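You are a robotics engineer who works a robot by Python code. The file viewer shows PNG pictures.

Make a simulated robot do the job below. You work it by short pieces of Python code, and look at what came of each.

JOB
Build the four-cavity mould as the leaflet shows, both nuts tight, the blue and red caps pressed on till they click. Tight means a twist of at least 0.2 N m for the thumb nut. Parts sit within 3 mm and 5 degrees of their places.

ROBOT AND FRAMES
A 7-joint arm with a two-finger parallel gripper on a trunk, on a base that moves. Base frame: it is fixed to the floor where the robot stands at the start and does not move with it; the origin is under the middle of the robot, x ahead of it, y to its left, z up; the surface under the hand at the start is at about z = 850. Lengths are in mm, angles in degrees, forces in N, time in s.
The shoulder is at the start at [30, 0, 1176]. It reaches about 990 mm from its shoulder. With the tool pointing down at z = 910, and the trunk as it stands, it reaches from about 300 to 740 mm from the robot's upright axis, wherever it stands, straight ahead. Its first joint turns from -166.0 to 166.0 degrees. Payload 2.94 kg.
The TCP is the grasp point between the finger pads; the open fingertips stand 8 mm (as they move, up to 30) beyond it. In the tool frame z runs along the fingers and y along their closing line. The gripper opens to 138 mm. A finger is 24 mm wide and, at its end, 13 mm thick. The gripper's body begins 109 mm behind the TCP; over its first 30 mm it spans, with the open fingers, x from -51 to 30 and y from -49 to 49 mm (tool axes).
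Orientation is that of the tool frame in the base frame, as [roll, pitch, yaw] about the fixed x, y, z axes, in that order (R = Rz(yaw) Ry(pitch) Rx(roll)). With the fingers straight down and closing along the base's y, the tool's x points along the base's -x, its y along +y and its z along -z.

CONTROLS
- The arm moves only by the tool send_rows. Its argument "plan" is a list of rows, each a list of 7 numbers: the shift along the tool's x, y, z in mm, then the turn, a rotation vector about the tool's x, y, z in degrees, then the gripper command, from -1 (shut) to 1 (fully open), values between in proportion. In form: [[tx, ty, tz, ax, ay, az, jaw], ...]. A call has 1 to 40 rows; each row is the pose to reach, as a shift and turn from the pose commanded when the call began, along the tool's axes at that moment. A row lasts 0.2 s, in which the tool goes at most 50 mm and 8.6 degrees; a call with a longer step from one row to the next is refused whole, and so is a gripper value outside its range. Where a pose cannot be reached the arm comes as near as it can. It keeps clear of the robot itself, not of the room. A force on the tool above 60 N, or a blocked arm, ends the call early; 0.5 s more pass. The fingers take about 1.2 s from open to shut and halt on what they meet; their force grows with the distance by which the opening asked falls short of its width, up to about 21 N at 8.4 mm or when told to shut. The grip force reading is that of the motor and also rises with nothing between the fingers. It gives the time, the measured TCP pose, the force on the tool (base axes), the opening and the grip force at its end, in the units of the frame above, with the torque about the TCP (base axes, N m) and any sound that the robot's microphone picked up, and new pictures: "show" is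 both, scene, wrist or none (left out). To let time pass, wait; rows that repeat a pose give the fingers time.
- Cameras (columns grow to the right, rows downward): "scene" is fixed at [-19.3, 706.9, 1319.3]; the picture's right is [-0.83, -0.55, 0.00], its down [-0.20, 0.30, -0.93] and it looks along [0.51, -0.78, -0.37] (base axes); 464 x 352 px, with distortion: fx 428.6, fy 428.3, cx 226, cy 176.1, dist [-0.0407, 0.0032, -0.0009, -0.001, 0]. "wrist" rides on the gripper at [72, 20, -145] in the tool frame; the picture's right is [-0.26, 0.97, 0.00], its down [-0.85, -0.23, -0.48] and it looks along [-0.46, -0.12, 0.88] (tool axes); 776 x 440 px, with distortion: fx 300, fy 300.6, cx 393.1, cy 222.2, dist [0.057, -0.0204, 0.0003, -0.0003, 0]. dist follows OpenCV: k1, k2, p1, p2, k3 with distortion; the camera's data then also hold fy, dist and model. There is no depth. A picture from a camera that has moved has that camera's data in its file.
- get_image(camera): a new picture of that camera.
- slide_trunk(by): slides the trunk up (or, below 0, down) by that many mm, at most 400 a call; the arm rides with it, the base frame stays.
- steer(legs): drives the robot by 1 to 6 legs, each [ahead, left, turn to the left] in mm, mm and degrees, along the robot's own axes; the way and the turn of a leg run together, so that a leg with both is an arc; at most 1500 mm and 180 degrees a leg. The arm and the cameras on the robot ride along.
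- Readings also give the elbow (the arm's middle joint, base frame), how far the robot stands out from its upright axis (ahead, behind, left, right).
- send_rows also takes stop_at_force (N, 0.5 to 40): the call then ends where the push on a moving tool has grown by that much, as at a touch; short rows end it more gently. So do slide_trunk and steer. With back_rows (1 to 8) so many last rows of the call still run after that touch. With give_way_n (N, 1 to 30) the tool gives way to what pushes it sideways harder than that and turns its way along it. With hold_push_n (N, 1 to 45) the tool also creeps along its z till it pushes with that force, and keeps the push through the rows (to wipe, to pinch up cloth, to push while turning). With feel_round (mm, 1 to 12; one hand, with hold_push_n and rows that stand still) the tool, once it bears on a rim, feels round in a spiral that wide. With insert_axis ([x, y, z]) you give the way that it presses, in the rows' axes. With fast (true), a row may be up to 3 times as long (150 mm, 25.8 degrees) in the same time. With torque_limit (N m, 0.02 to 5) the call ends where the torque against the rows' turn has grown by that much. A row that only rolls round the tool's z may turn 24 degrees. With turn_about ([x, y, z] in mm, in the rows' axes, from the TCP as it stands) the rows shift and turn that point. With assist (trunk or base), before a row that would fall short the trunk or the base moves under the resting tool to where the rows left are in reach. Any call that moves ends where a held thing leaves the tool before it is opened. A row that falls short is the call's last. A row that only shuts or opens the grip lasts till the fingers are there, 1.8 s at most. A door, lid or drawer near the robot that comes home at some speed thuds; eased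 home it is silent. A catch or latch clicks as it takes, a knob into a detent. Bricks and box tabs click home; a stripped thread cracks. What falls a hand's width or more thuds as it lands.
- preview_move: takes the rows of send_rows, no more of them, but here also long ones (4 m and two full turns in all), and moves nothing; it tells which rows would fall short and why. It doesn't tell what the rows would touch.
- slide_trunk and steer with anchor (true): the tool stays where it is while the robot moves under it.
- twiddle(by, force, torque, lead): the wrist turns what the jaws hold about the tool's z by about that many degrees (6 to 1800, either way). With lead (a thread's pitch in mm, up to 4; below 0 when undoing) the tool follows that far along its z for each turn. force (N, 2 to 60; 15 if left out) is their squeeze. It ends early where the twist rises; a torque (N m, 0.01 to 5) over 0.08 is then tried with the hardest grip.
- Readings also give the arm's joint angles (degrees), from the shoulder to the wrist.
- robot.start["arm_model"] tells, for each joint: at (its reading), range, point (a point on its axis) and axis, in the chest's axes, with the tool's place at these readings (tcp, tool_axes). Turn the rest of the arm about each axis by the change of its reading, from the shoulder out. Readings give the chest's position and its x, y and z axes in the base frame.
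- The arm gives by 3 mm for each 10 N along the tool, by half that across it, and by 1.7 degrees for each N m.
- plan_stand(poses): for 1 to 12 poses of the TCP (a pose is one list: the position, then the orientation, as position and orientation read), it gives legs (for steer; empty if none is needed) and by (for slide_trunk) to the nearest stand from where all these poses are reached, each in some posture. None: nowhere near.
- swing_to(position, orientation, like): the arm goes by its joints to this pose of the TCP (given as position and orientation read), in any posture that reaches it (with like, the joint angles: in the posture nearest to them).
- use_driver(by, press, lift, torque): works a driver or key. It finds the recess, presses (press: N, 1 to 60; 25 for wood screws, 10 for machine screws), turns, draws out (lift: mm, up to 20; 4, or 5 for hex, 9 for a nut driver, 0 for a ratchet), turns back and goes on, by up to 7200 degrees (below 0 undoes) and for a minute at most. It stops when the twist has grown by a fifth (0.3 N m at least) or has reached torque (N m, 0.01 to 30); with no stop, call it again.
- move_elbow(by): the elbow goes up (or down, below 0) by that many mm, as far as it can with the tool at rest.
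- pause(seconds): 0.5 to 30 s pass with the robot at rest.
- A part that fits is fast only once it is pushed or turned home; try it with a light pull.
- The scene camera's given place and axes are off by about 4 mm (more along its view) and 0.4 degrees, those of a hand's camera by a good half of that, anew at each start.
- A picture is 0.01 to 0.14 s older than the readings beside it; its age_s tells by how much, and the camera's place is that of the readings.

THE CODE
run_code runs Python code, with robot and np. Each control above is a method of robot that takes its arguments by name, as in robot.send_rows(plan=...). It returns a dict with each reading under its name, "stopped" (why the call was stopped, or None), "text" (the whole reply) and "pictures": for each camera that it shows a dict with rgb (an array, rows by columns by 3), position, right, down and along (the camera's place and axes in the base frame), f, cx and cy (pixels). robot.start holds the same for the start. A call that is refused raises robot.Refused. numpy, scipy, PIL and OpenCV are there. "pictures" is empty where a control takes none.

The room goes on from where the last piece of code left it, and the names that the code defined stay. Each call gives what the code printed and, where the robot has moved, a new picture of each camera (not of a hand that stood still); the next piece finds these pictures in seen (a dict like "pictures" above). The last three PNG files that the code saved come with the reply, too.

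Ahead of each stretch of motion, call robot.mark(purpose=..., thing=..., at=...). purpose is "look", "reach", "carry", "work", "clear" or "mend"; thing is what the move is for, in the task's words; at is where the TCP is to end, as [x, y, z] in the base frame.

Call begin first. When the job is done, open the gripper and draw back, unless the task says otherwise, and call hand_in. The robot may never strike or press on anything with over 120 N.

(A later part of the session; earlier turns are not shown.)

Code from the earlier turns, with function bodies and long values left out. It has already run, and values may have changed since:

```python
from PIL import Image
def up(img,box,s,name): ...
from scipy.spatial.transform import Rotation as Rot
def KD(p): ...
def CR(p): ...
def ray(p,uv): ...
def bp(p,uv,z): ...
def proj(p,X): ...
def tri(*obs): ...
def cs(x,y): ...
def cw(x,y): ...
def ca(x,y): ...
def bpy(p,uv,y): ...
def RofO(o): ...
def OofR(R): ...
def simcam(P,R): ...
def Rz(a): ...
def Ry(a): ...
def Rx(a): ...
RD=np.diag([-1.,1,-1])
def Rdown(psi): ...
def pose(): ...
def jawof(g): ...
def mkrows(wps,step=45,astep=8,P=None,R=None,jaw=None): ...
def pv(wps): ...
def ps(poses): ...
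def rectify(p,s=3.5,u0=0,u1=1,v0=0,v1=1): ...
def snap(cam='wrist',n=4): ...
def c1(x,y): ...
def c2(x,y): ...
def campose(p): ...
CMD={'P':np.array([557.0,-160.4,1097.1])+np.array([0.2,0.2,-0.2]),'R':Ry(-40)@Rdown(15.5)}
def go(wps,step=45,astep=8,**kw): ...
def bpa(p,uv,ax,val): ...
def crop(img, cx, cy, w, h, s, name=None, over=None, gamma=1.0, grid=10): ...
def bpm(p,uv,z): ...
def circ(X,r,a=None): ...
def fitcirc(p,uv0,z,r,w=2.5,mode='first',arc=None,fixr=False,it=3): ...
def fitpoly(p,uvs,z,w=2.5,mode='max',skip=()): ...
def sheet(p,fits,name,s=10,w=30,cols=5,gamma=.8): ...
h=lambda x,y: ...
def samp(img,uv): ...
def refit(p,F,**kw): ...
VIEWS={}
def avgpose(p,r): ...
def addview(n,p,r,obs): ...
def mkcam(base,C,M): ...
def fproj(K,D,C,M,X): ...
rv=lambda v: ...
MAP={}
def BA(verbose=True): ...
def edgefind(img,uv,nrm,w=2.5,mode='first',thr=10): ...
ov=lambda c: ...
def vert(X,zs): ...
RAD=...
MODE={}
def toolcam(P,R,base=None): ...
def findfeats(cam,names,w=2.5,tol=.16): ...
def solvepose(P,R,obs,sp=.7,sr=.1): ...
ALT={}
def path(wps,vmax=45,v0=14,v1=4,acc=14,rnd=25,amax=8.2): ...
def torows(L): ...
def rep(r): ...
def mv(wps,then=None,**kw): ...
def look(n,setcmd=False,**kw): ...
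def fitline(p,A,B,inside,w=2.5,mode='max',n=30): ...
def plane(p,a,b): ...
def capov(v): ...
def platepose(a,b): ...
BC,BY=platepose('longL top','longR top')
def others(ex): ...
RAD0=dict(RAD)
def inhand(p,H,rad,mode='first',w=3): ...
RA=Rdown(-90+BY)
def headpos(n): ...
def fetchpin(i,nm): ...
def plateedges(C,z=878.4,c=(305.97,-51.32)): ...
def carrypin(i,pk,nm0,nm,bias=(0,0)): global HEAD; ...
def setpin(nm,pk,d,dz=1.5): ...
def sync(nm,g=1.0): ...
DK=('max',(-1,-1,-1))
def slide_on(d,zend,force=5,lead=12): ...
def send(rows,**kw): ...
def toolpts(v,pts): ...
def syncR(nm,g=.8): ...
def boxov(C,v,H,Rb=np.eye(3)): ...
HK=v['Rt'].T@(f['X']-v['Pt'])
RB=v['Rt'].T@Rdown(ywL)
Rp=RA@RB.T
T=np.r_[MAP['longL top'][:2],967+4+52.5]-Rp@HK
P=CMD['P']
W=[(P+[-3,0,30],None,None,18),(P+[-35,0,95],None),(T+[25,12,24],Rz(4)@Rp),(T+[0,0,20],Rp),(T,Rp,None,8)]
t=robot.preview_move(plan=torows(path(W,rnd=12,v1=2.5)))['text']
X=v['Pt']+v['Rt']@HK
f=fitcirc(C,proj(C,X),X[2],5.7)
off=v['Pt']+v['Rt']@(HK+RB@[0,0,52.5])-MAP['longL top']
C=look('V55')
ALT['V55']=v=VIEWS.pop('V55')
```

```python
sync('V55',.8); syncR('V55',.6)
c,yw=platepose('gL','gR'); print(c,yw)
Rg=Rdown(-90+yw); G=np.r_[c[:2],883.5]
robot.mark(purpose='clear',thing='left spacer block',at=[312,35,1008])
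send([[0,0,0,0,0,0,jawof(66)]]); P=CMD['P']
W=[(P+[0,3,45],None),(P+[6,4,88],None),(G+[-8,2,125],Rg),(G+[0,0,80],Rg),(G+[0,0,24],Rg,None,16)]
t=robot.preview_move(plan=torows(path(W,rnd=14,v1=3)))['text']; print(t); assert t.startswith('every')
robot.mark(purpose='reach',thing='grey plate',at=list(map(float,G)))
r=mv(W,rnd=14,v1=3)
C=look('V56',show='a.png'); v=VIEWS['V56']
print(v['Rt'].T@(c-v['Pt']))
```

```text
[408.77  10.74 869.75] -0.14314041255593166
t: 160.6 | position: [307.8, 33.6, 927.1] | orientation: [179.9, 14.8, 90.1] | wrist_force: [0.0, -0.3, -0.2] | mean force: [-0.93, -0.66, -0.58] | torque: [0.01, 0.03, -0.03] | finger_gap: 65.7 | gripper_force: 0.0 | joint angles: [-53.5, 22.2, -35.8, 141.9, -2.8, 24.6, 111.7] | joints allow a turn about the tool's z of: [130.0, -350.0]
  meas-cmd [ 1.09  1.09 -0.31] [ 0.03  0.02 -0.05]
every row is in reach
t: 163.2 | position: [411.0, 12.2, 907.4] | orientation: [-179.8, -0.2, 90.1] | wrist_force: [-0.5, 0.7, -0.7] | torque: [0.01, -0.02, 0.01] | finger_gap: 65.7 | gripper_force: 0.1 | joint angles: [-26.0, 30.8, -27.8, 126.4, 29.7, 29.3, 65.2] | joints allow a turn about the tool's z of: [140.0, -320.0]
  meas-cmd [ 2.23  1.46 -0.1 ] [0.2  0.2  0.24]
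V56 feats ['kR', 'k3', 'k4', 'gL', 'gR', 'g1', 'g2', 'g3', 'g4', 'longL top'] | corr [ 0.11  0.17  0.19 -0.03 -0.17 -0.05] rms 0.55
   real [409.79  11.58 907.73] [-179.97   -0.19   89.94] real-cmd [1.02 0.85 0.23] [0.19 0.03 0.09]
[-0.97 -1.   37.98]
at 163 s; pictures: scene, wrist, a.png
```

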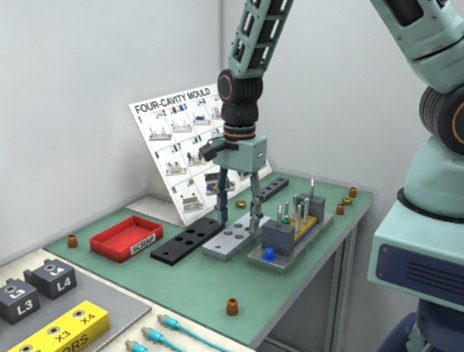

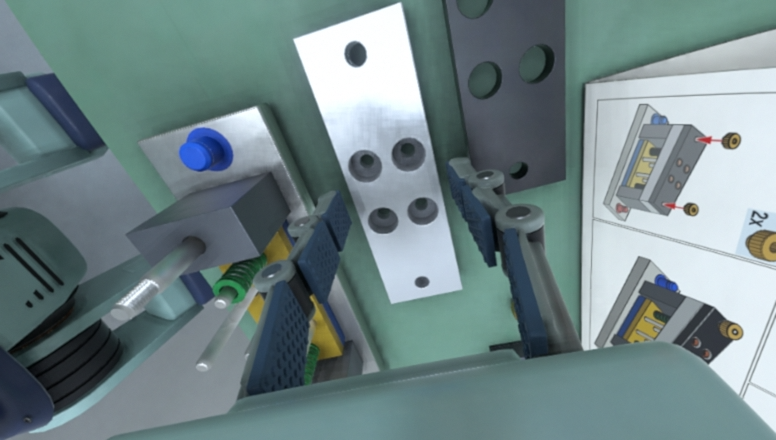

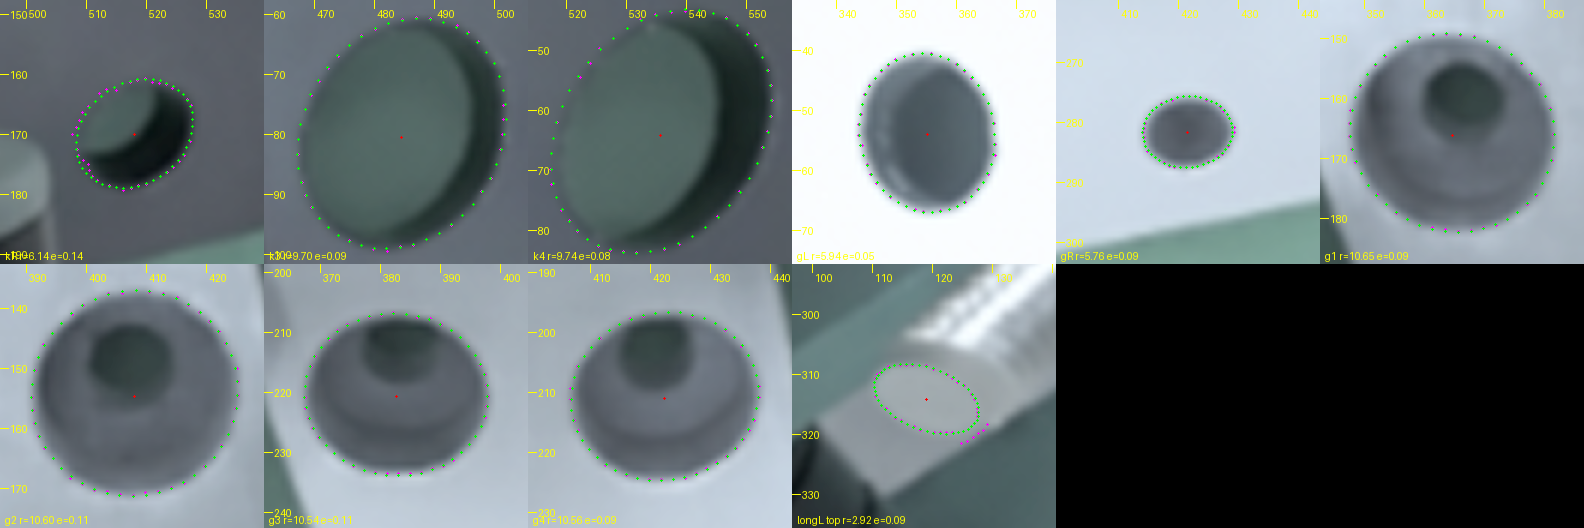

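```python
print({k:(f['X']-MAP[k]).round(2).tolist() for k,f in v['F'].items()})
ALT['V56']=VIEWS.pop('V56')
sync('V56',.7); syncR('V56',.5)
r=mv([(G,Rg)],vmax=9,v0=7,v1=3,then=[-1]); assert 54<r['finger_gap']<61
GREY=['gL','gR','g1','g2','g3','g4']
C=look('V57',names=GREY+['kR','k3','k4']); ALT['V57']=v=VIEWS.pop('V57')
RAD0.update({k:RAD[k] for k in GREY}); zt=v['Pt'][2]-869.75
H0={k:np.r_[(v['Rt'].T@(MAP[k]-v['Pt']))[:2],(v['Rt'].T@(MAP[k]-v['Pt']))[2]] for k in GREY}
HG=inhand(v['p'],H0,RAD0); print(np.linalg.norm(HG['gL']-HG['gR']))
for k in GREY: RAD.pop(k)
```

```text
{'kR': [-0.04, 0.06, 0.0], 'k3': [-0.03, -0.01, 0.0], 'k4': [-0.16, 0.02, 0.0], 'gL': [0.06, -0.08, 0.0], 'gR': [0.03, 0.1, 0.0], 'g1': [0.08, 0.11, 0.0], 'g2': [0.08, -0.0, 0.0], 'g3': [0.09, 0.03, 0.0], 'g4': [0.07, 0.03, 0.0], 'longL top': [-0.09, -0.04, 0.0]}
t: 165.1 | position: [408.7, 11.7, 882.8] | orientation: [-179.8, -0.2, 90.0] | wrist_force: [-0.5, -0.3, 0.8] | torque: [-0.11, 0.06, -0.08] | finger_gap: 58.4 | gripper_force: 20.6 | joint angles: [-23.1, 34.1, -24.5, 126.4, 32.6, 25.9, 62.4] | joints allow a turn about the tool's z of: [140.0, -320.0]
  meas-cmd [-0.07  0.96 -0.7 ] [0.2  0.2  0.14]
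V57 feats ['gL', 'gR', 'g1', 'g2', 'g3', 'g4', 'k3', 'k4'] | corr [-0.18 -0.76  0.81  0.   -0.01 -0.02] rms 0.59
   real [408.7   10.65 883.37] [-179.82   -0.19   89.9 ] real-cmd [-0.07 -0.09 -0.13] [0.19 0.18 0.05]
   gL [78.96  0.2  13.89] d [-0.09  0.03  0.  ] r 5.96 e 0.07
   gR [-78.93  -0.09  13.36] d [ 0.04 -0.13  0.  ] r 5.80 e 0.07
   g1 [ 20.12 -13.85  13.75] d [0.07 0.05 0.  ] r 10.63 e 0.10
   g2 [19.96 14.09 13.67] d [-0.05 -0.03  0.  ] r 10.58 e 0.11
   g3 [-19.99 -13.95  13.62] d [-0.02  0.04  0.  ] r 10.54 e 0.07
   g4 [-20.06  14.02  13.52] d [-0.07 -0.09  0.  ] r 10.55 e 0.09
157.89776015553954
at 165 s; pictures: scene, wrist
```

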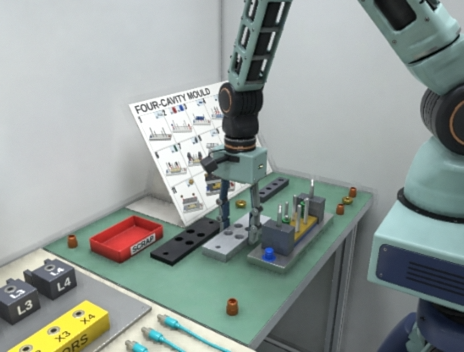

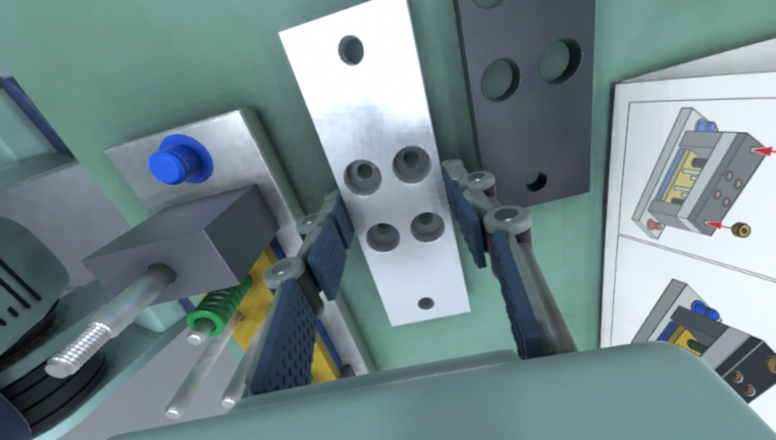

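```python
def bodyR(HL,HR,v):
    ex=(HL-HR)/np.linalg.norm(HL-HR); ez=v['Rt'].T@[0,0,-1.]; ez=ez-ex*(ez@ex); ez/=np.linalg.norm(ez)
    return np.c_[ex,np.cross(ez,ex),ez]
RBg=bodyR(HG['gL'],HG['gR'],v); Rp=RA@RBg.T; hc=(HG['gL']+HG['gR'])/2
T=np.r_[BC[:2],967+4+19.6]-Rp@hc
robot.mark(purpose='carry',thing='grey plate',at=[float(T[0]),float(T[1]),953.5])
P=CMD['P']
W=[(P+[0,0,25],None,None,14),(P+[-2,-12,138],None),(T+[0,0,22],Rp),(T,Rp,None,7)]
r=mv(W,rnd=14,v1=2.5,v0=8,vmax=36,acc=10)
C=look('V58',show='a.png'); ALT['V58']=v=VIEWS.pop('V58')
H=inhand(v['p'],HG,RAD0,w=2)
for k,p in (('gL','longL top'),('gR','longR top')): print(k,v['Pt']+v['Rt']@(H[k]+[0,0,19.6])-MAP[p])
crop(C['rgb'],385,170,220,340,3.5,'c.png',gamma=1)
```

```text
t: 168.2 | position: [307.8, -50.7, 1002.8] | orientation: [-179.7, -0.1, 90.1] | wrist_force: [0.4, -0.3, -5.2] | torque: [0.02, 0.02, 0.0] | finger_gap: 58.4 | gripper_force: 21.0 | joint angles: [-33.7, 2.9, -44.9, 141.4, 3.6, 36.9, 76.0] | joints allow a turn about the tool's z of: [160.0, -250.0]
  meas-cmd [ 1.41  0.68 -1.42] [-0.09  0.12 -0.1 ]
V58 feats ['kR', 'nut2', 'nut1', 'longL top'] | corr [-0.73  0.04  0.24  0.02  0.02 -0.04] rms 0.25
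   real [ 306.65  -51.4  1003.22] [-179.7    -0.12   89.98] real-cmd [ 0.26 -0.02 -1.01] [-0.07  0.13 -0.21]
   gL [78.97  0.23 13.89] d [0.01 0.03 0.  ] r 5.93 e 0.06
   gR [-78.98  -0.02  13.36] d [-0.04  0.07  0.  ] r 5.83 e 0.10
   g1 [ 20.12 -13.83  13.75] d [0.   0.02 0.  ] r 10.69 e 0.08
   g2 [20.08 14.17 13.67] d [0.11 0.08 0.  ] r 10.72 e 0.08
   g3 [-20.04 -13.96  13.62] d [-0.05 -0.01  0.  ] r 10.58 e 0.11
   g4 [-20.1   14.03  13.52] d [-0.03  0.01  0.  ] r 10.57 e 0.11
gL [ 0.22 -0.07  2.86]
gR [-0.21  0.02  3.01]
at 168 s; pictures: scene, wrist, a.png, c.png
```

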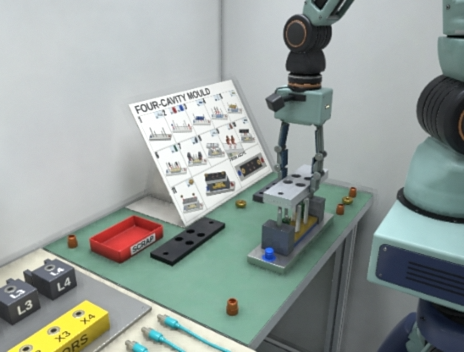

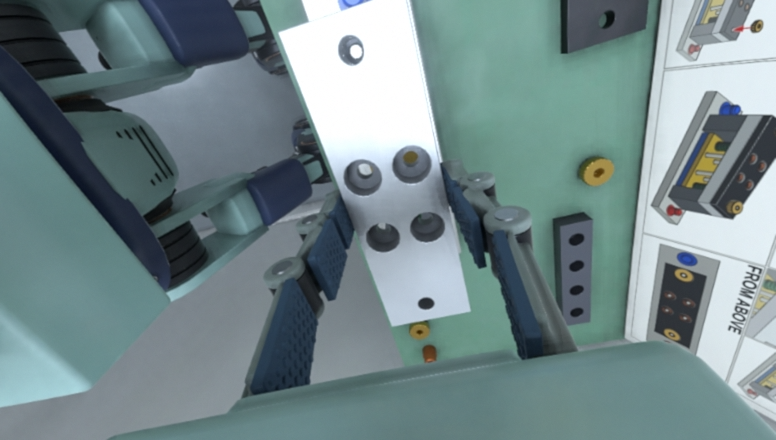

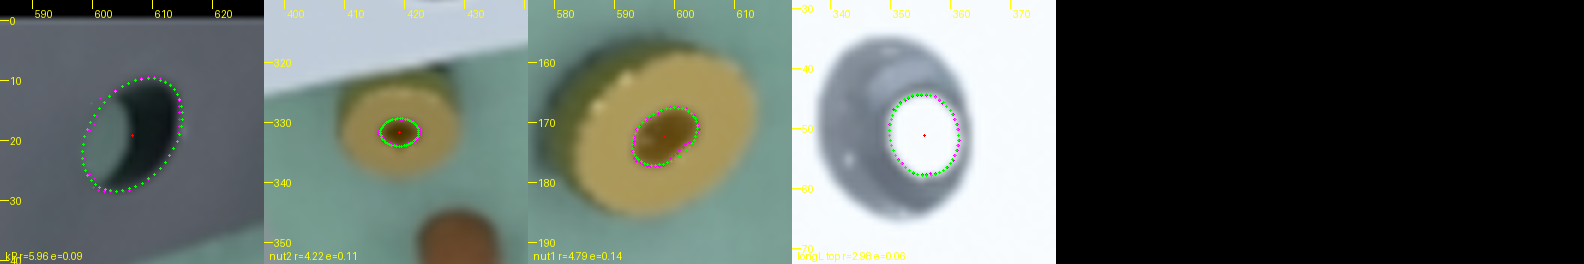

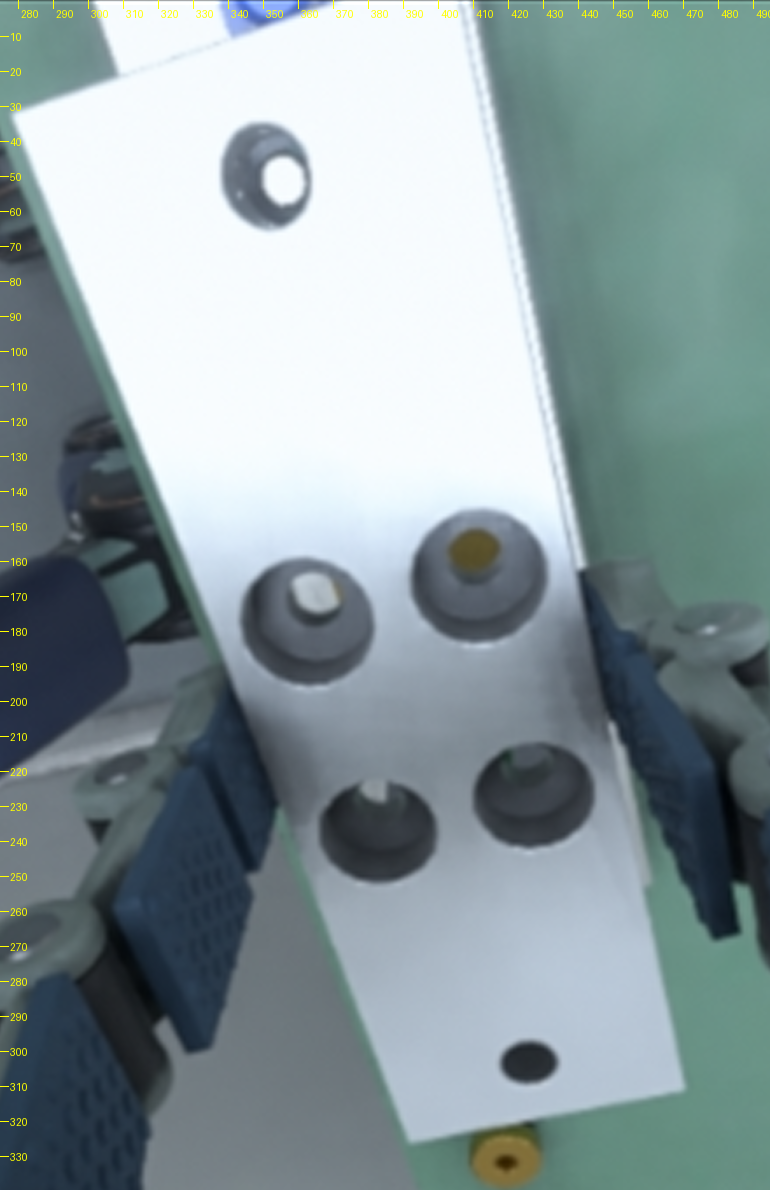

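```python
r=slide_on((0,.3),954.3,force=11,lead=42)
C=look('V59',show='a.png'); v=VIEWS.pop('V59',None) or ALT['V59']; ALT['V59']=v
H=inhand(v['p'],{k:HG[k] for k in ('g1','g2','g3','g4')},RAD0,w=2)
for k in HG: print(k,v['Pt']+v['Rt']@HG[k])
crop(C['rgb'],385,170,220,340,3.5,'c.png',gamma=1)
```

```text
t: 172.4 | position: [306.4, -51.1, 954.0] | orientation: [-179.8, -0.2, 90.1] | wrist_force: [0.5, 1.0, -4.6] | torque: [0.15, -0.05, -0.01] | finger_gap: 58.4 | gripper_force: 21.3 | joint angles: [-28.9, 13.7, -41.9, 143.7, 20.1, 27.8, 59.9] | joints allow a turn about the tool's z of: [160.0, -320.0] | stopped in row 18: the force on the tool changed by as much as was asked; the commanded pose now lies on the row's line, as far along as the tool got
  meas-cmd [ 0.01 -0.02  0.  ] [ 0.01  0.02 -0.1 ]
V59 feats ['longL top'] | corr [-0.23  0.26  0.05  0.   -0.    0.01] rms 0.04
   real [306.27 -51.61 954.3 ] [-179.81   -0.21   90.05] real-cmd [-0.12 -0.53  0.3 ] [ 0.02  0.02 -0.14]
   g1 [ 20.1  -13.86  13.75] d [-0.03 -0.    0.  ] r 10.70 e 0.10
   g2 [20.06 14.17 13.67] d [0.1  0.08 0.  ] r 10.76 e 0.10
   g3 [-20.05 -13.99  13.62] d [-0.07 -0.04  0.  ] r 10.63 e 0.10
   g4 [-20.09  14.03  13.52] d [-0.03  0.01  0.  ] r 10.62 e 0.12
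gL [306.36  27.4  940.7 ]
gR [ 306.21 -130.5   940.65]
g1 [292.36 -31.45 940.67]
g2 [320.3  -31.59 940.66]
g3 [292.29 -71.56 940.65]
g4 [320.27 -71.62 940.66]
at 172 s; pictures: scene, wrist, a.png, c.png
```

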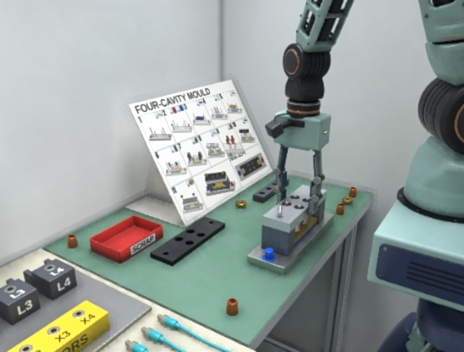

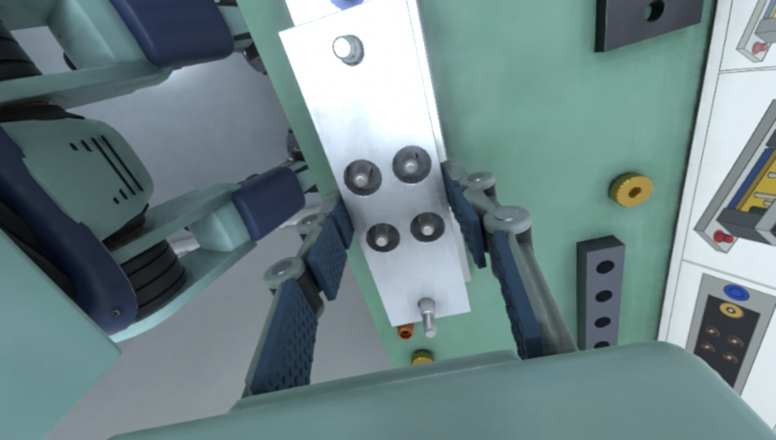

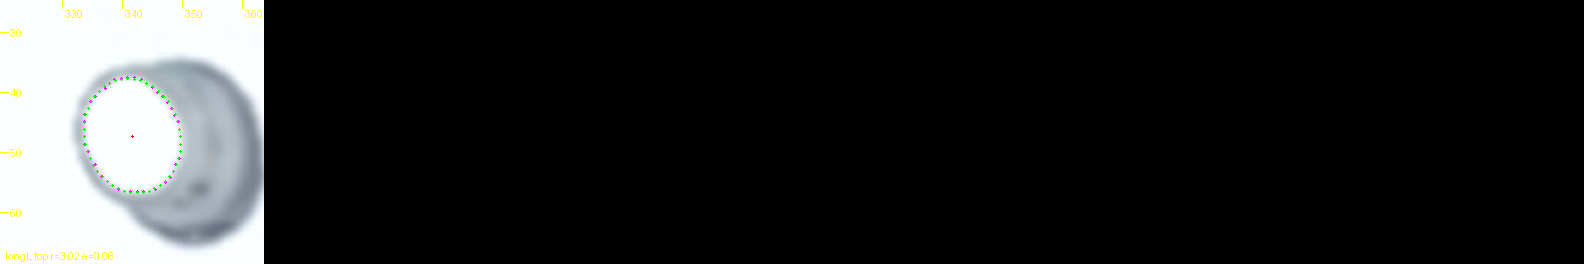

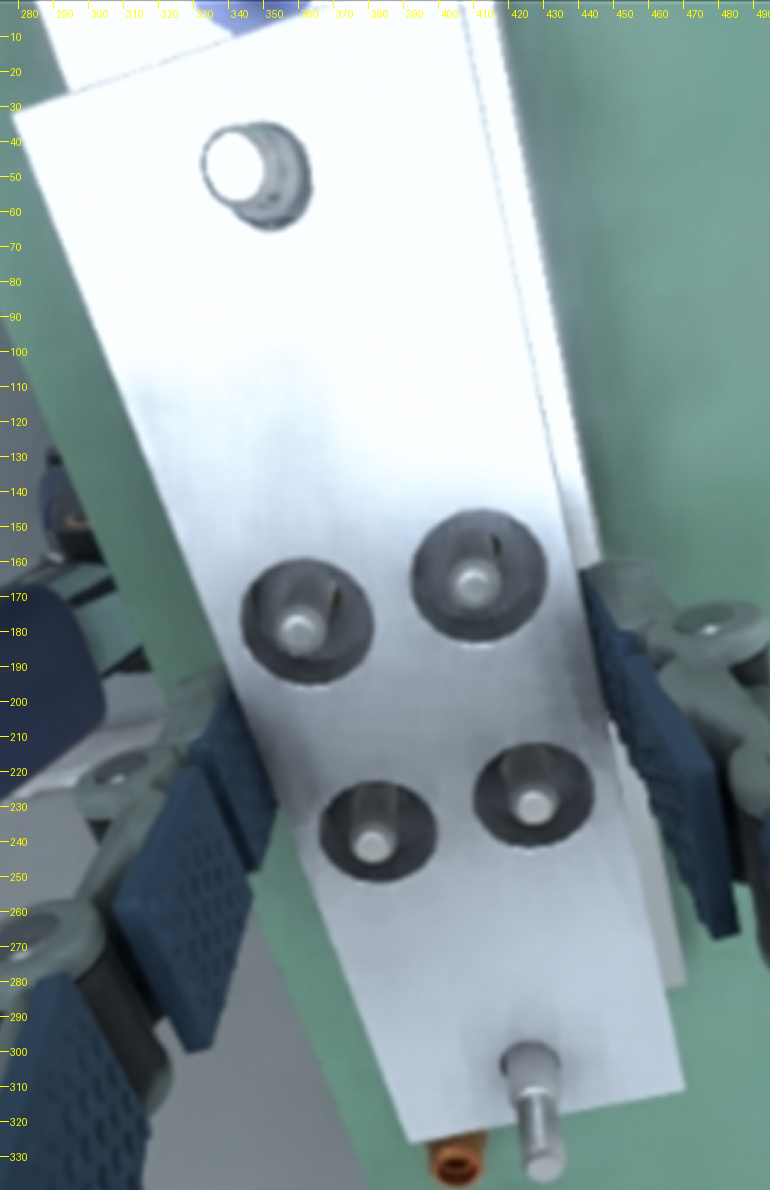

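```python
for k in GREY: MAP['p'+k]=v['Pt']+v['Rt']@HG[k]-[0,0,.2]
cG=ALT['V57']['cam']
def pocketov(c,X,ds): return [(proj(c,circ(X-[0,0,d],10.55)),col) for d,col in zip(ds,[(255,0,0),(0,255,0),(255,255,0)])]
a=crop(cG['rgb'],411,163,50,50,12,gamma=.9,over=pocketov(cG,MAP['g2'],(8,10,12)))
c58=ALT['V56']['cam']; b=crop(c58['rgb'],422,211,50,50,12,over=pocketov(c58,MAP['g4'],(8,10,12)))
def insov(c,X): return [(proj(c,circ([X[0],X[1],z],r_)),col) for z,r_,col in [(873.7,6,(0,255,0)),(873.7,8,(255,0,0)),(862,9.7,(255,255,0)),(850.3,9.7,(0,255,255))]]
tl=[a,b]
for nm,k in [('V36','bushB'),('V3','bushA'),('V52','bushD'),('V36','bushC')]:
    c=(VIEWS.get(nm) or ALT[nm])['cam']; f=fitcirc(c,proj(c,MAP[k]),873.7,6,mode=DK,w=3); print(nm,k,f['X'],f['r'],f['res'],MAP[k])
    q=proj(c,f['X']-[0,0,11]); w=60 if nm!='V3' else 100
    tl.append(crop(c['rgb'],q[0],q[1],w,w,600/w,gamma=.8,over=insov(c,f['X'])))
Image.fromarray(np.vstack([np.hstack(tl[:3]),np.hstack(tl[3:])])).save('a.png')
for n in ('V28','V31','V47','V48'): print(n,ALT[n]['rd']['position'],ALT[n]['rd']['stands out'])
```

```text
V36 bushB [ 267.14 -230.3   873.7 ] 6.133793981261279 0.04880800720808766 [ 267.12 -228.98  873.83]
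V3 bushA [290.51 220.42 873.7 ] 6.216791735481635 0.06315931861590385 [290.52 222.06 873.81]
V52 bushD [681.65 231.33 873.7 ] 6.14310194295753 0.07492333841351378 [681.66 230.51 873.84]
V36 bushC [ 274.04 -347.76  873.7 ] 6.19042700538768 0.11432408650632299 [ 274.96 -345.59  873.82]
V28 [467.4, -269.1, 939.1] [518.0, 283.0, 283.0, 323.0]
V31 [464.7, -303.1, 936.9] [517.0, 283.0, 283.0, 355.0]
V47 [415.9, -336.9, 942.2] [469.0, 283.0, 283.0, 392.0]
V48 [415.9, -338.5, 912.8] [467.0, 283.0, 283.0, 389.0]
at 172 s; pictures: a.png
```

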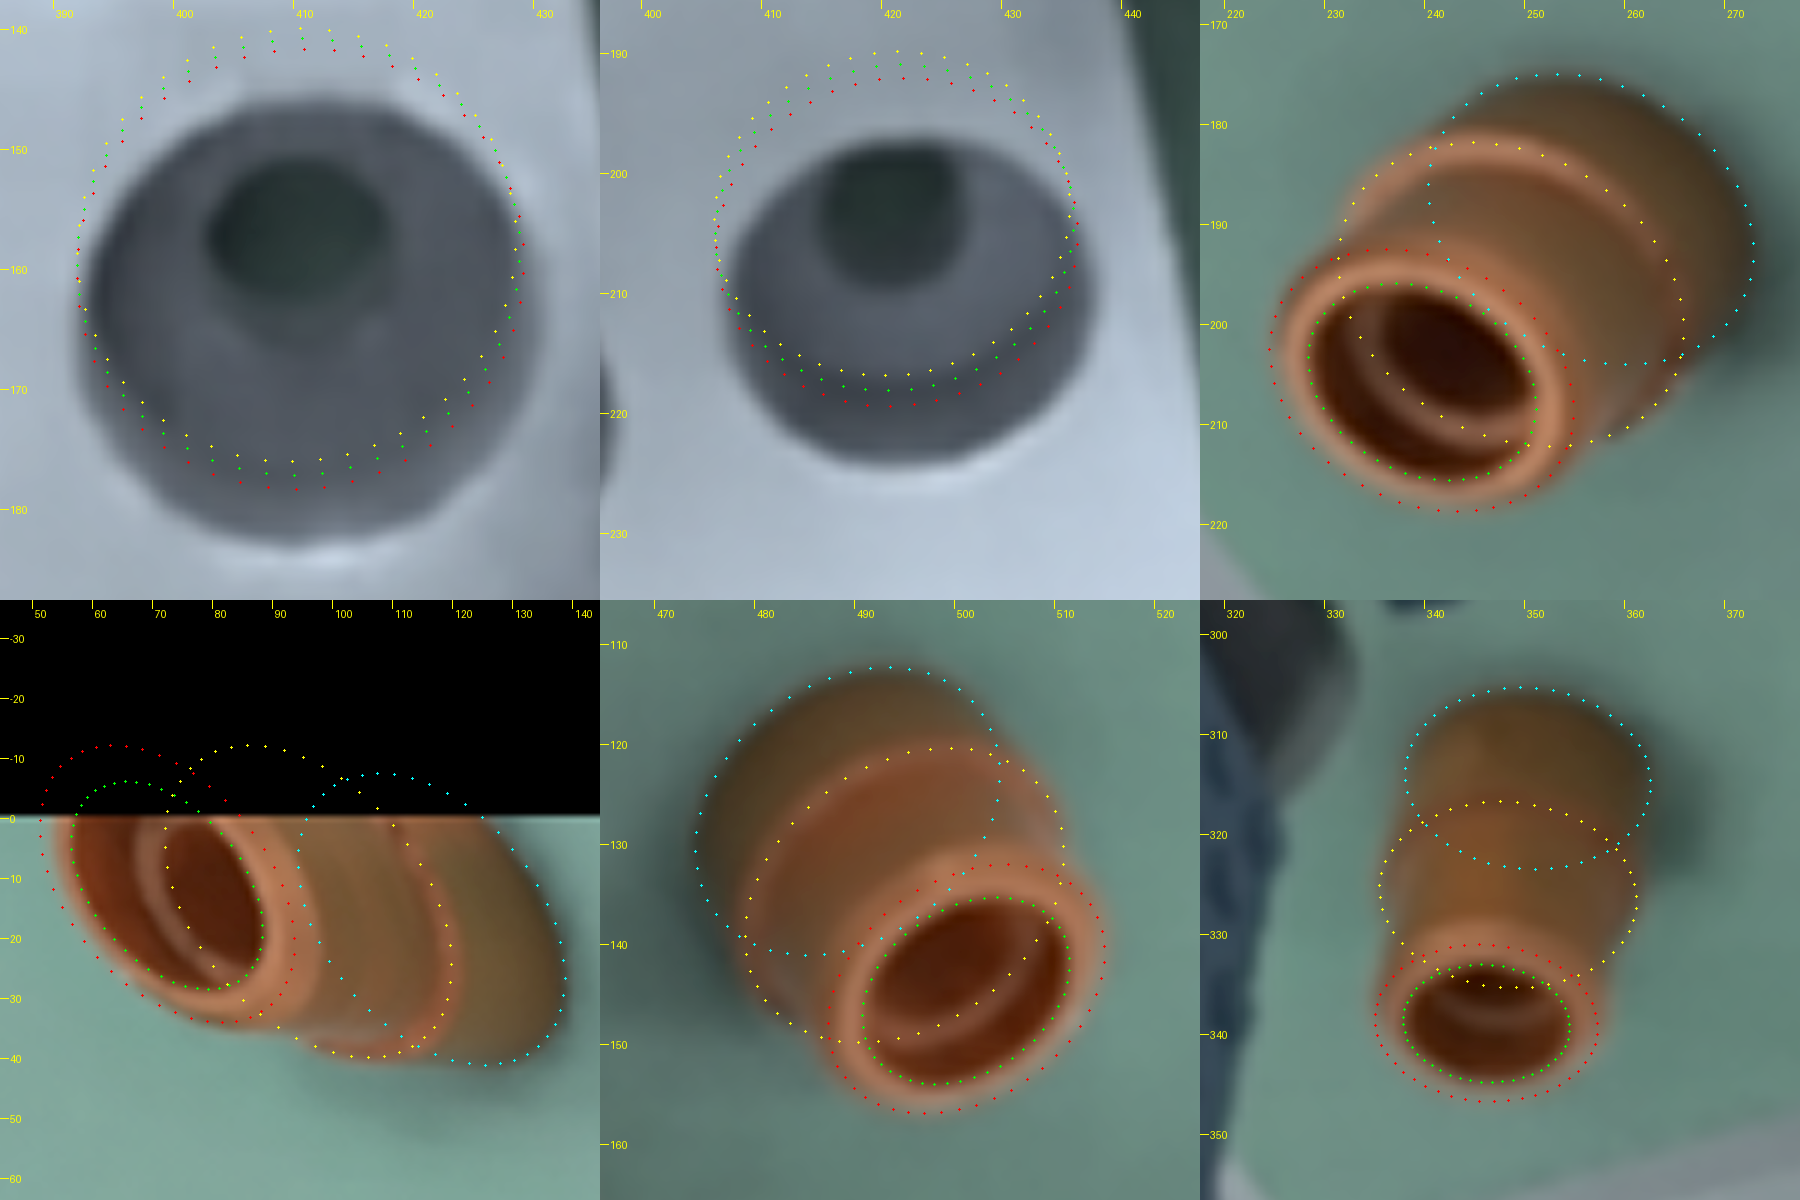

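```python
def V(n): return VIEWS.get(n) or ALT[n]
def multi(k,views,z,r_,mode=DK,w=3):
    ob=[]
    for n in views:
        c=V(n)['cam']
        try:
            f=fitcirc(c,proj(c,np.r_[MAP[k][:2],z]),z,r_,mode=mode,w=w)
            if f['res']<.16 and abs(f['r']-r_)<.5: ob.append((c,f['uv']))
        except Exception as e: pass
    X,e=tri(*ob); print(k,len(ob),X,np.abs(e).max()); return X
INS={}
INS['B']=multi('bushB',['V21','V25','V29','V32','V34','V35','V36','V41','V42','V50'],875,6.1)
INS['A']=multi('bushA',['V1','V2','V15','V16','V25','V39','V40'],875,6.1)
INS['D']=multi('bushD',['V1','V2','V3','V51','V52'],875,6.1)
INS['C']=multi('bushC',['V21','V25','V29','V32','V34','V35','V36','V12'],875,6.1)
N1=multi('nut1',['V18','V19','V24','V28','V31','V37','V41','V47','V49','V50','V58'],863.5,4.8)
N2=multi('nut2',['V12','V13','V21','V25','V29','V32','V41','V42'],863.5,4.6)
```

```text
bushB 9 [ 267.97 -229.75  874.23] 0.9
bushA 6 [290.68 220.56 874.07] 0.3
bushD 4 [681.33 230.61 874.31] 0.9
bushC 8 [ 274.92 -346.59  874.34] 0.7
nut1 10 [ 488.41 -127.57  863.57] 0.1
nut2 4 [ 272.18 -295.61  863.5 ] 0.1
at 172 s; pictures: none, as the robot has not moved
```

```python
sync('V59',.7)
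RAD.update({'p'+k:RAD0[k] for k in ('g1','g2','g3','g4')}); RAD['longR top']=3.0; MODE['longR top']=MODE['longL top']
for k in ('shortL top','shortR top'): RAD.pop(k,None)
for k,X in INS.items(): MAP['ins'+k]=np.r_[X[:2],874.3]; RAD['ins'+k]=6.1; MODE['ins'+k]=DK
def check(W,**kw):
    t=robot.preview_move(plan=torows(path(W,**kw)))['text']; print(t); assert t.startswith('every')
def lean(psi,a): return Rz(psi)@Ry(-a)@RD
Rg=lean(-90,8); G=np.r_[INS['C'][:2],869.6]-Rg[:,2]*25
robot.mark(purpose='clear',thing='grey plate',at=[306,-55,1010])
send([[0,0,0,0,0,0,jawof(67)]]); P=CMD['P']
W=[(P+[0,0,35],None),(P+[0,-8,62],None),((282,-290,1010),Rg,jawof(28)),(G-Rg[:,2]*65,Rg),(G-Rg[:,2]*16,Rg,None,16)]
check(W,rnd=14,v1=3)
robot.mark(purpose='reach',thing='cavity insert 1',at=list(map(float,G)))
r=mv(W,rnd=14,v1=3)
C=look('V60',show='a.png'); ALT['V60']=v=VIEWS.pop('V60')
print(v['Rt'].T@(MAP['insC']-v['Pt']),r['stands out'])
```

```text
t: 172.9 | position: [306.6, -51.2, 954.0] | orientation: [-179.8, -0.2, 90.1] | wrist_force: [0.3, 0.1, -0.5] | mean force: [-0.19, -0.31, -1.44] | torque: [-0.01, 0.0, 0.0] | finger_gap: 66.9 | gripper_force: 0.0 | joint angles: [-28.9, 13.8, -41.8, 143.6, 20.2, 27.8, 59.8] | joints allow a turn about the tool's z of: [160.0, -320.0]
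  meas-cmd [ 0.29  0.25 -0.21] [ 0.01  0.02 -0.1 ]
every row is in reach
t: 176.2 | position: [275.9, -341.3, 910.5] | orientation: [-180.0, 7.9, 90.1] | wrist_force: [-0.1, 0.0, 0.0] | torque: [-0.01, -0.01, 0.01] | finger_gap: 27.5 | gripper_force: 0.0 | joint angles: [22.0, 33.2, -33.7, 124.7, 32.7, 23.9, 10.0] | joints allow a turn about the tool's z of: [190.0, -270.0]
  meas-cmd [ 0.98 -0.42  0.3 ] [0.1 0.  0.1]
V60 feats ['nut2', 'insC'] | corr [-0.23  0.03  0.01  0.    0.01  0.02] rms 0.18
   real [ 274.95 -341.64  910.99] [-179.91    7.94   90.1 ] real-cmd [ 0.03 -0.76  0.79] [0.06 0.09 0.09]
[ 0.17  0.02 37.02] [323.0, 283.0, 283.0, 375.0]
at 176 s; pictures: scene, wrist, a.png
```

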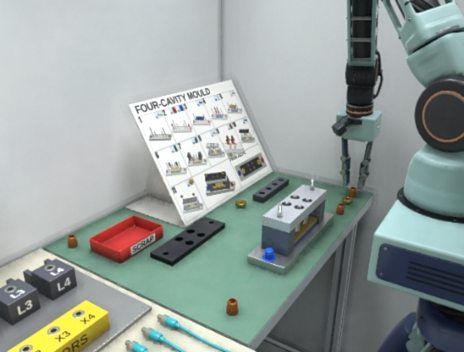

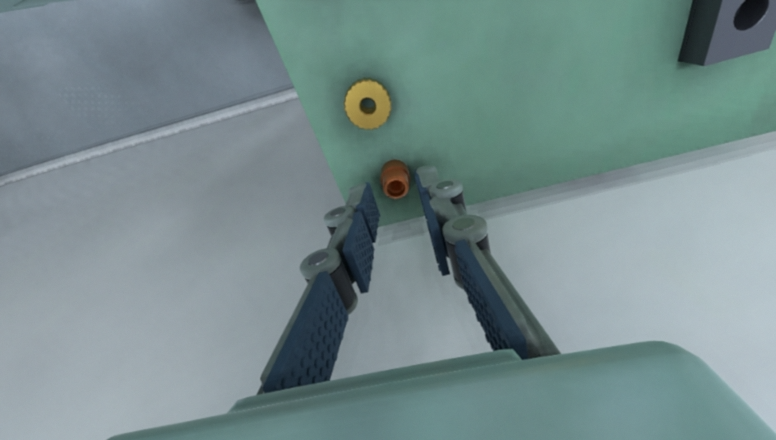

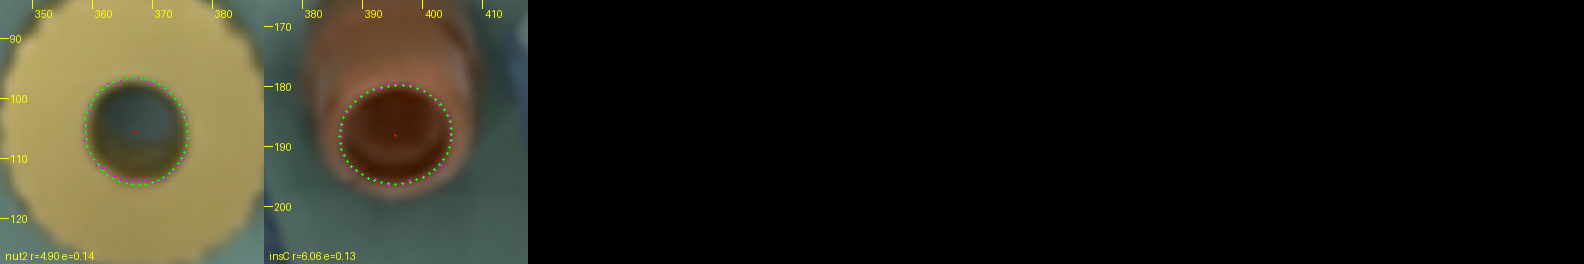

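```python
def grabins(k,G,Rg,nm):
    r=mv([(G,Rg)],vmax=7,v0=6,v1=2.5,then=[-1]); assert 14<r['finger_gap']<21
    C=look(nm,names=[n for n in RAD if n in MAP and n!='ins'+k]); v=VIEWS.pop(nm,None) or ALT[nm]; ALT[nm]=v; RAD.pop('ins'+k)
    X=v['Pt']+v['Rt']@[0,0,(v['Pt'][2]-874.3)/-v['Rt'][2,2]]
    f=fitcirc(C,proj(C,X),874.3,6.1,mode=DK,w=3); HI=v['Rt'].T@(f['X']-v['Pt']); AX=v['Rt'].T@[0,0,-1.]
    print('in hand',HI,'r %.2f e %.2f'%(f['r'],f['res']),'table',f['X']-MAP['ins'+k]); return HI,AX
def upright(R,AX):   # smallest change of R that makes the held axis vertical
    a=R@AX; w=np.cross(a,[0,0,-1.]); return Rot.from_rotvec(w).as_matrix()@R
def insov2(C,v,HI,AX):
    X=v['Pt']+v['Rt']@HI; B=X+v['Rt']@AX*24
    return [(proj(C,circ(X,6.1)),(0,255,0)),(proj(C,circ(B,9.7)),(255,255,0))]
def hovercheck(nm,pk):
    C=look(nm,show='a.png',names=[n for n in RAD if n in MAP and n!=pk]); v=VIEWS.pop(nm,None) or ALT[nm]; ALT[nm]=v
    X=v['Pt']+v['Rt']@HI; f=fitcirc(C,proj(C,X),X[2],6.1,mode=DK,w=2); print('slip',f['X']-X,'r %.2f e %.2f'%(f['r'],f['res']))
    off=f['X']+v['Rt']@AX*24-MAP[pk]; print('bottom-pocket',off)
    crop(C['rgb'],395,185,130,110,8,'c.png',gamma=.8,over=insov2(C,v,HI,AX)+[(proj(C,circ(MAP[pk],10.55)),(255,0,0))])
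    return off
sync('V60',.7)
HI,AX=grabins('C',G,Rg,'V61')
Rp=upright(lean(-150,8),AX); T=np.r_[MAP['pg3'][:2],944.6+3.5+24]-Rp@HI
robot.mark(purpose='carry',thing='cavity insert 1',at=[float(T[0]),float(T[1]),972.5])
P=CMD['P']
W=[(P+[0,3,25],None,None,18),(P+[4,40,110],lean(-96,8)),(T+[0,-45,36],Rz(8)@Rp),(T+[0,0,24],Rp),(T,Rp,None,8)]
check(W,rnd=12,v1=2.5); r=mv(W,rnd=12,v1=2.5)
off=hovercheck('V62','pg3')
```

```text
t: 177.8 | position: [274.2, -340.9, 894.5] | orientation: [-180.0, 8.0, 90.1] | wrist_force: [0.4, 0.9, 1.2] | torque: [0.01, 0.0, 0.01] | finger_gap: 15.9 | gripper_force: 20.9 | joint angles: [24.6, 35.1, -30.7, 124.8, 34.8, 21.3, 8.1] | joints allow a turn about the tool's z of: [190.0, -270.0]
  meas-cmd [-0.72  2.21  0.14] [0.  0.  0.1]
V61 feats ['nut2'] | corr [-0.16 -0.43  0.14 -0.    0.    0.  ] rms 0.07
   real [ 273.85 -341.27  894.98] [179.97   7.94  90.07] real-cmd [-1.07  1.84  0.63] [ 0.06 -0.03  0.07]
in hand [-3.2   0.15 21.33] r 6.16 e 0.14 table [-0.9 -0.8  0. ]
every row is in reach
t: 181.5 | position: [299.8, -65.7, 992.6] | orientation: [-180.0, 8.0, 30.0] | wrist_force: [-0.5, -0.1, 0.4] | torque: [0.01, -0.02, 0.0] | finger_gap: 15.9 | gripper_force: 20.5 | joint angles: [-60.1, 25.9, -77.8, 138.0, 27.7, 45.5, 111.1] | joints allow a turn about the tool's z of: [100.0, -310.0]
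  meas-cmd [ 2.29  2.67 -0.18] [-0.    0.07  0.  ]
V62 feats ['nut2', 'pg1', 'pg2', 'pg4', 'longR top', 'insB'] | corr [-0.14 -0.29  0.26  0.02  0.07 -0.02] rms 0.57
   real [299.57 -67.18 992.53] [-179.95    8.02   29.99] real-cmd [ 2.06  1.18 -0.26] [ 0.03  0.11 -0.01]
slip [0.03 0.02 0.  ] r 6.04 e 0.12
bottom-pocket [2.   1.22 7.4 ]
at 181 s; pictures: scene, wrist, a.png, c.png
```

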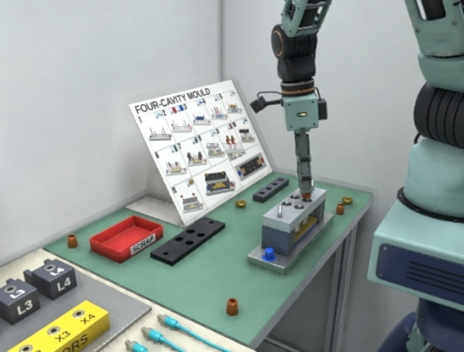

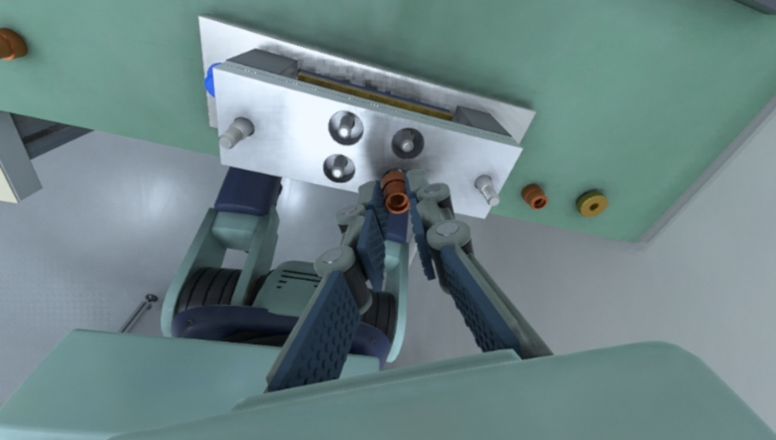

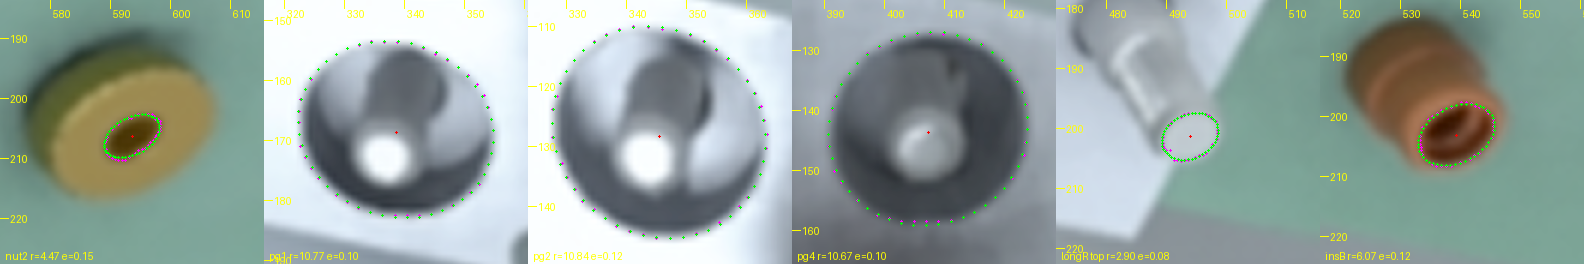

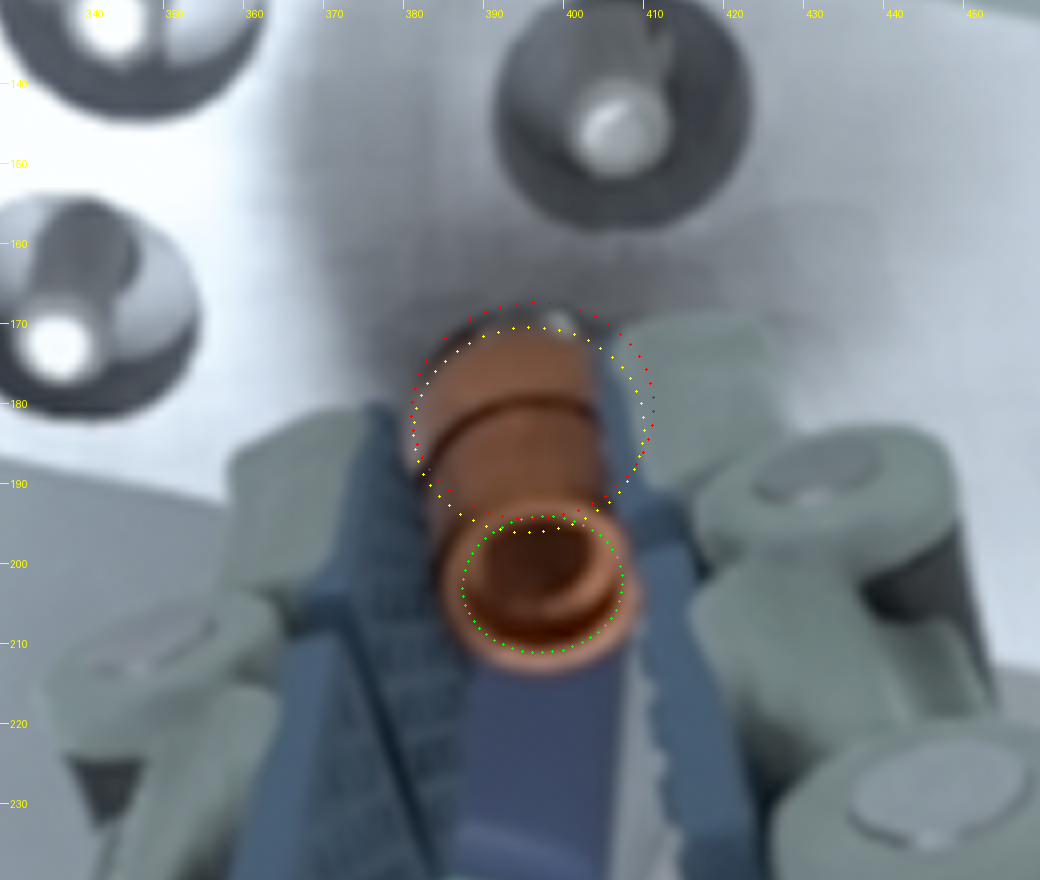

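```python
def setins(nm,pk,d,h):
    P=CMD['P']+[d[0],d[1],0]
    r=mv([(P+[0,0,-1.2],None,None,1.5),(P+[0,0,-(h+4)],None,None,2.2),(P+[0,0,-(h+16)],None,None,2.5)],v0=1.5,v1=2,rnd=0,stop_at_force=4)
    C=look(nm,names=[n for n in RAD if n in MAP and n!=pk]); v=VIEWS.pop(nm,None) or ALT[nm]; ALT[nm]=v
    X=v['Pt']+v['Rt']@HI; f=fitcirc(C,proj(C,X),X[2],6.1,mode=DK,w=2); print('slip',f['X']-X,'r %.2f e %.2f'%(f['r'],f['res']))
    print('bottom-pocket',f['X']+v['Rt']@AX*24-MAP[pk])
    crop(C['rgb'],395,185,130,110,8,'c.png',gamma=.8,over=insov2(C,v,HI,AX)+[(proj(C,circ(MAP[pk],10.55)),(255,0,0))])
setins('V63','pg3',(-1.9,-1.0),off[2])
```

```text
t: 184.4 | position: [297.9, -67.5, 973.1] | orientation: [179.9, 8.0, 30.0] | wrist_force: [0.3, 0.3, -0.6] | torque: [0.03, -0.04, 0.02] | finger_gap: 15.9 | gripper_force: 21.0 | joint angles: [-55.3, 27.4, -72.6, 139.4, 31.0, 42.2, 108.4] | joints allow a turn about the tool's z of: [100.0, -320.0] | stopped in row 12: the force on the tool changed by as much as was asked; the commanded pose now lies on the row's line, as far along as the tool got
  meas-cmd [2.29 1.87 0.  ] [-0.09  0.02  0.01]
V63 feats ['nut2', 'pg1', 'pg2', 'pg4', 'longR top', 'insB'] | corr [-0.24 -0.38  0.08  0.01  0.05 -0.05] rms 0.44
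   real [296.61 -68.39 973.03] [179.99   8.03  29.94] real-cmd [ 1.    0.97 -0.07] [-0.03  0.09 -0.06]
slip [-0.47 -0.3   0.  ] r 5.74 e 0.31
bottom-pocket [ -1.44  -0.34 -12.1 ]
at 184 s; pictures: scene, wrist, c.png
```

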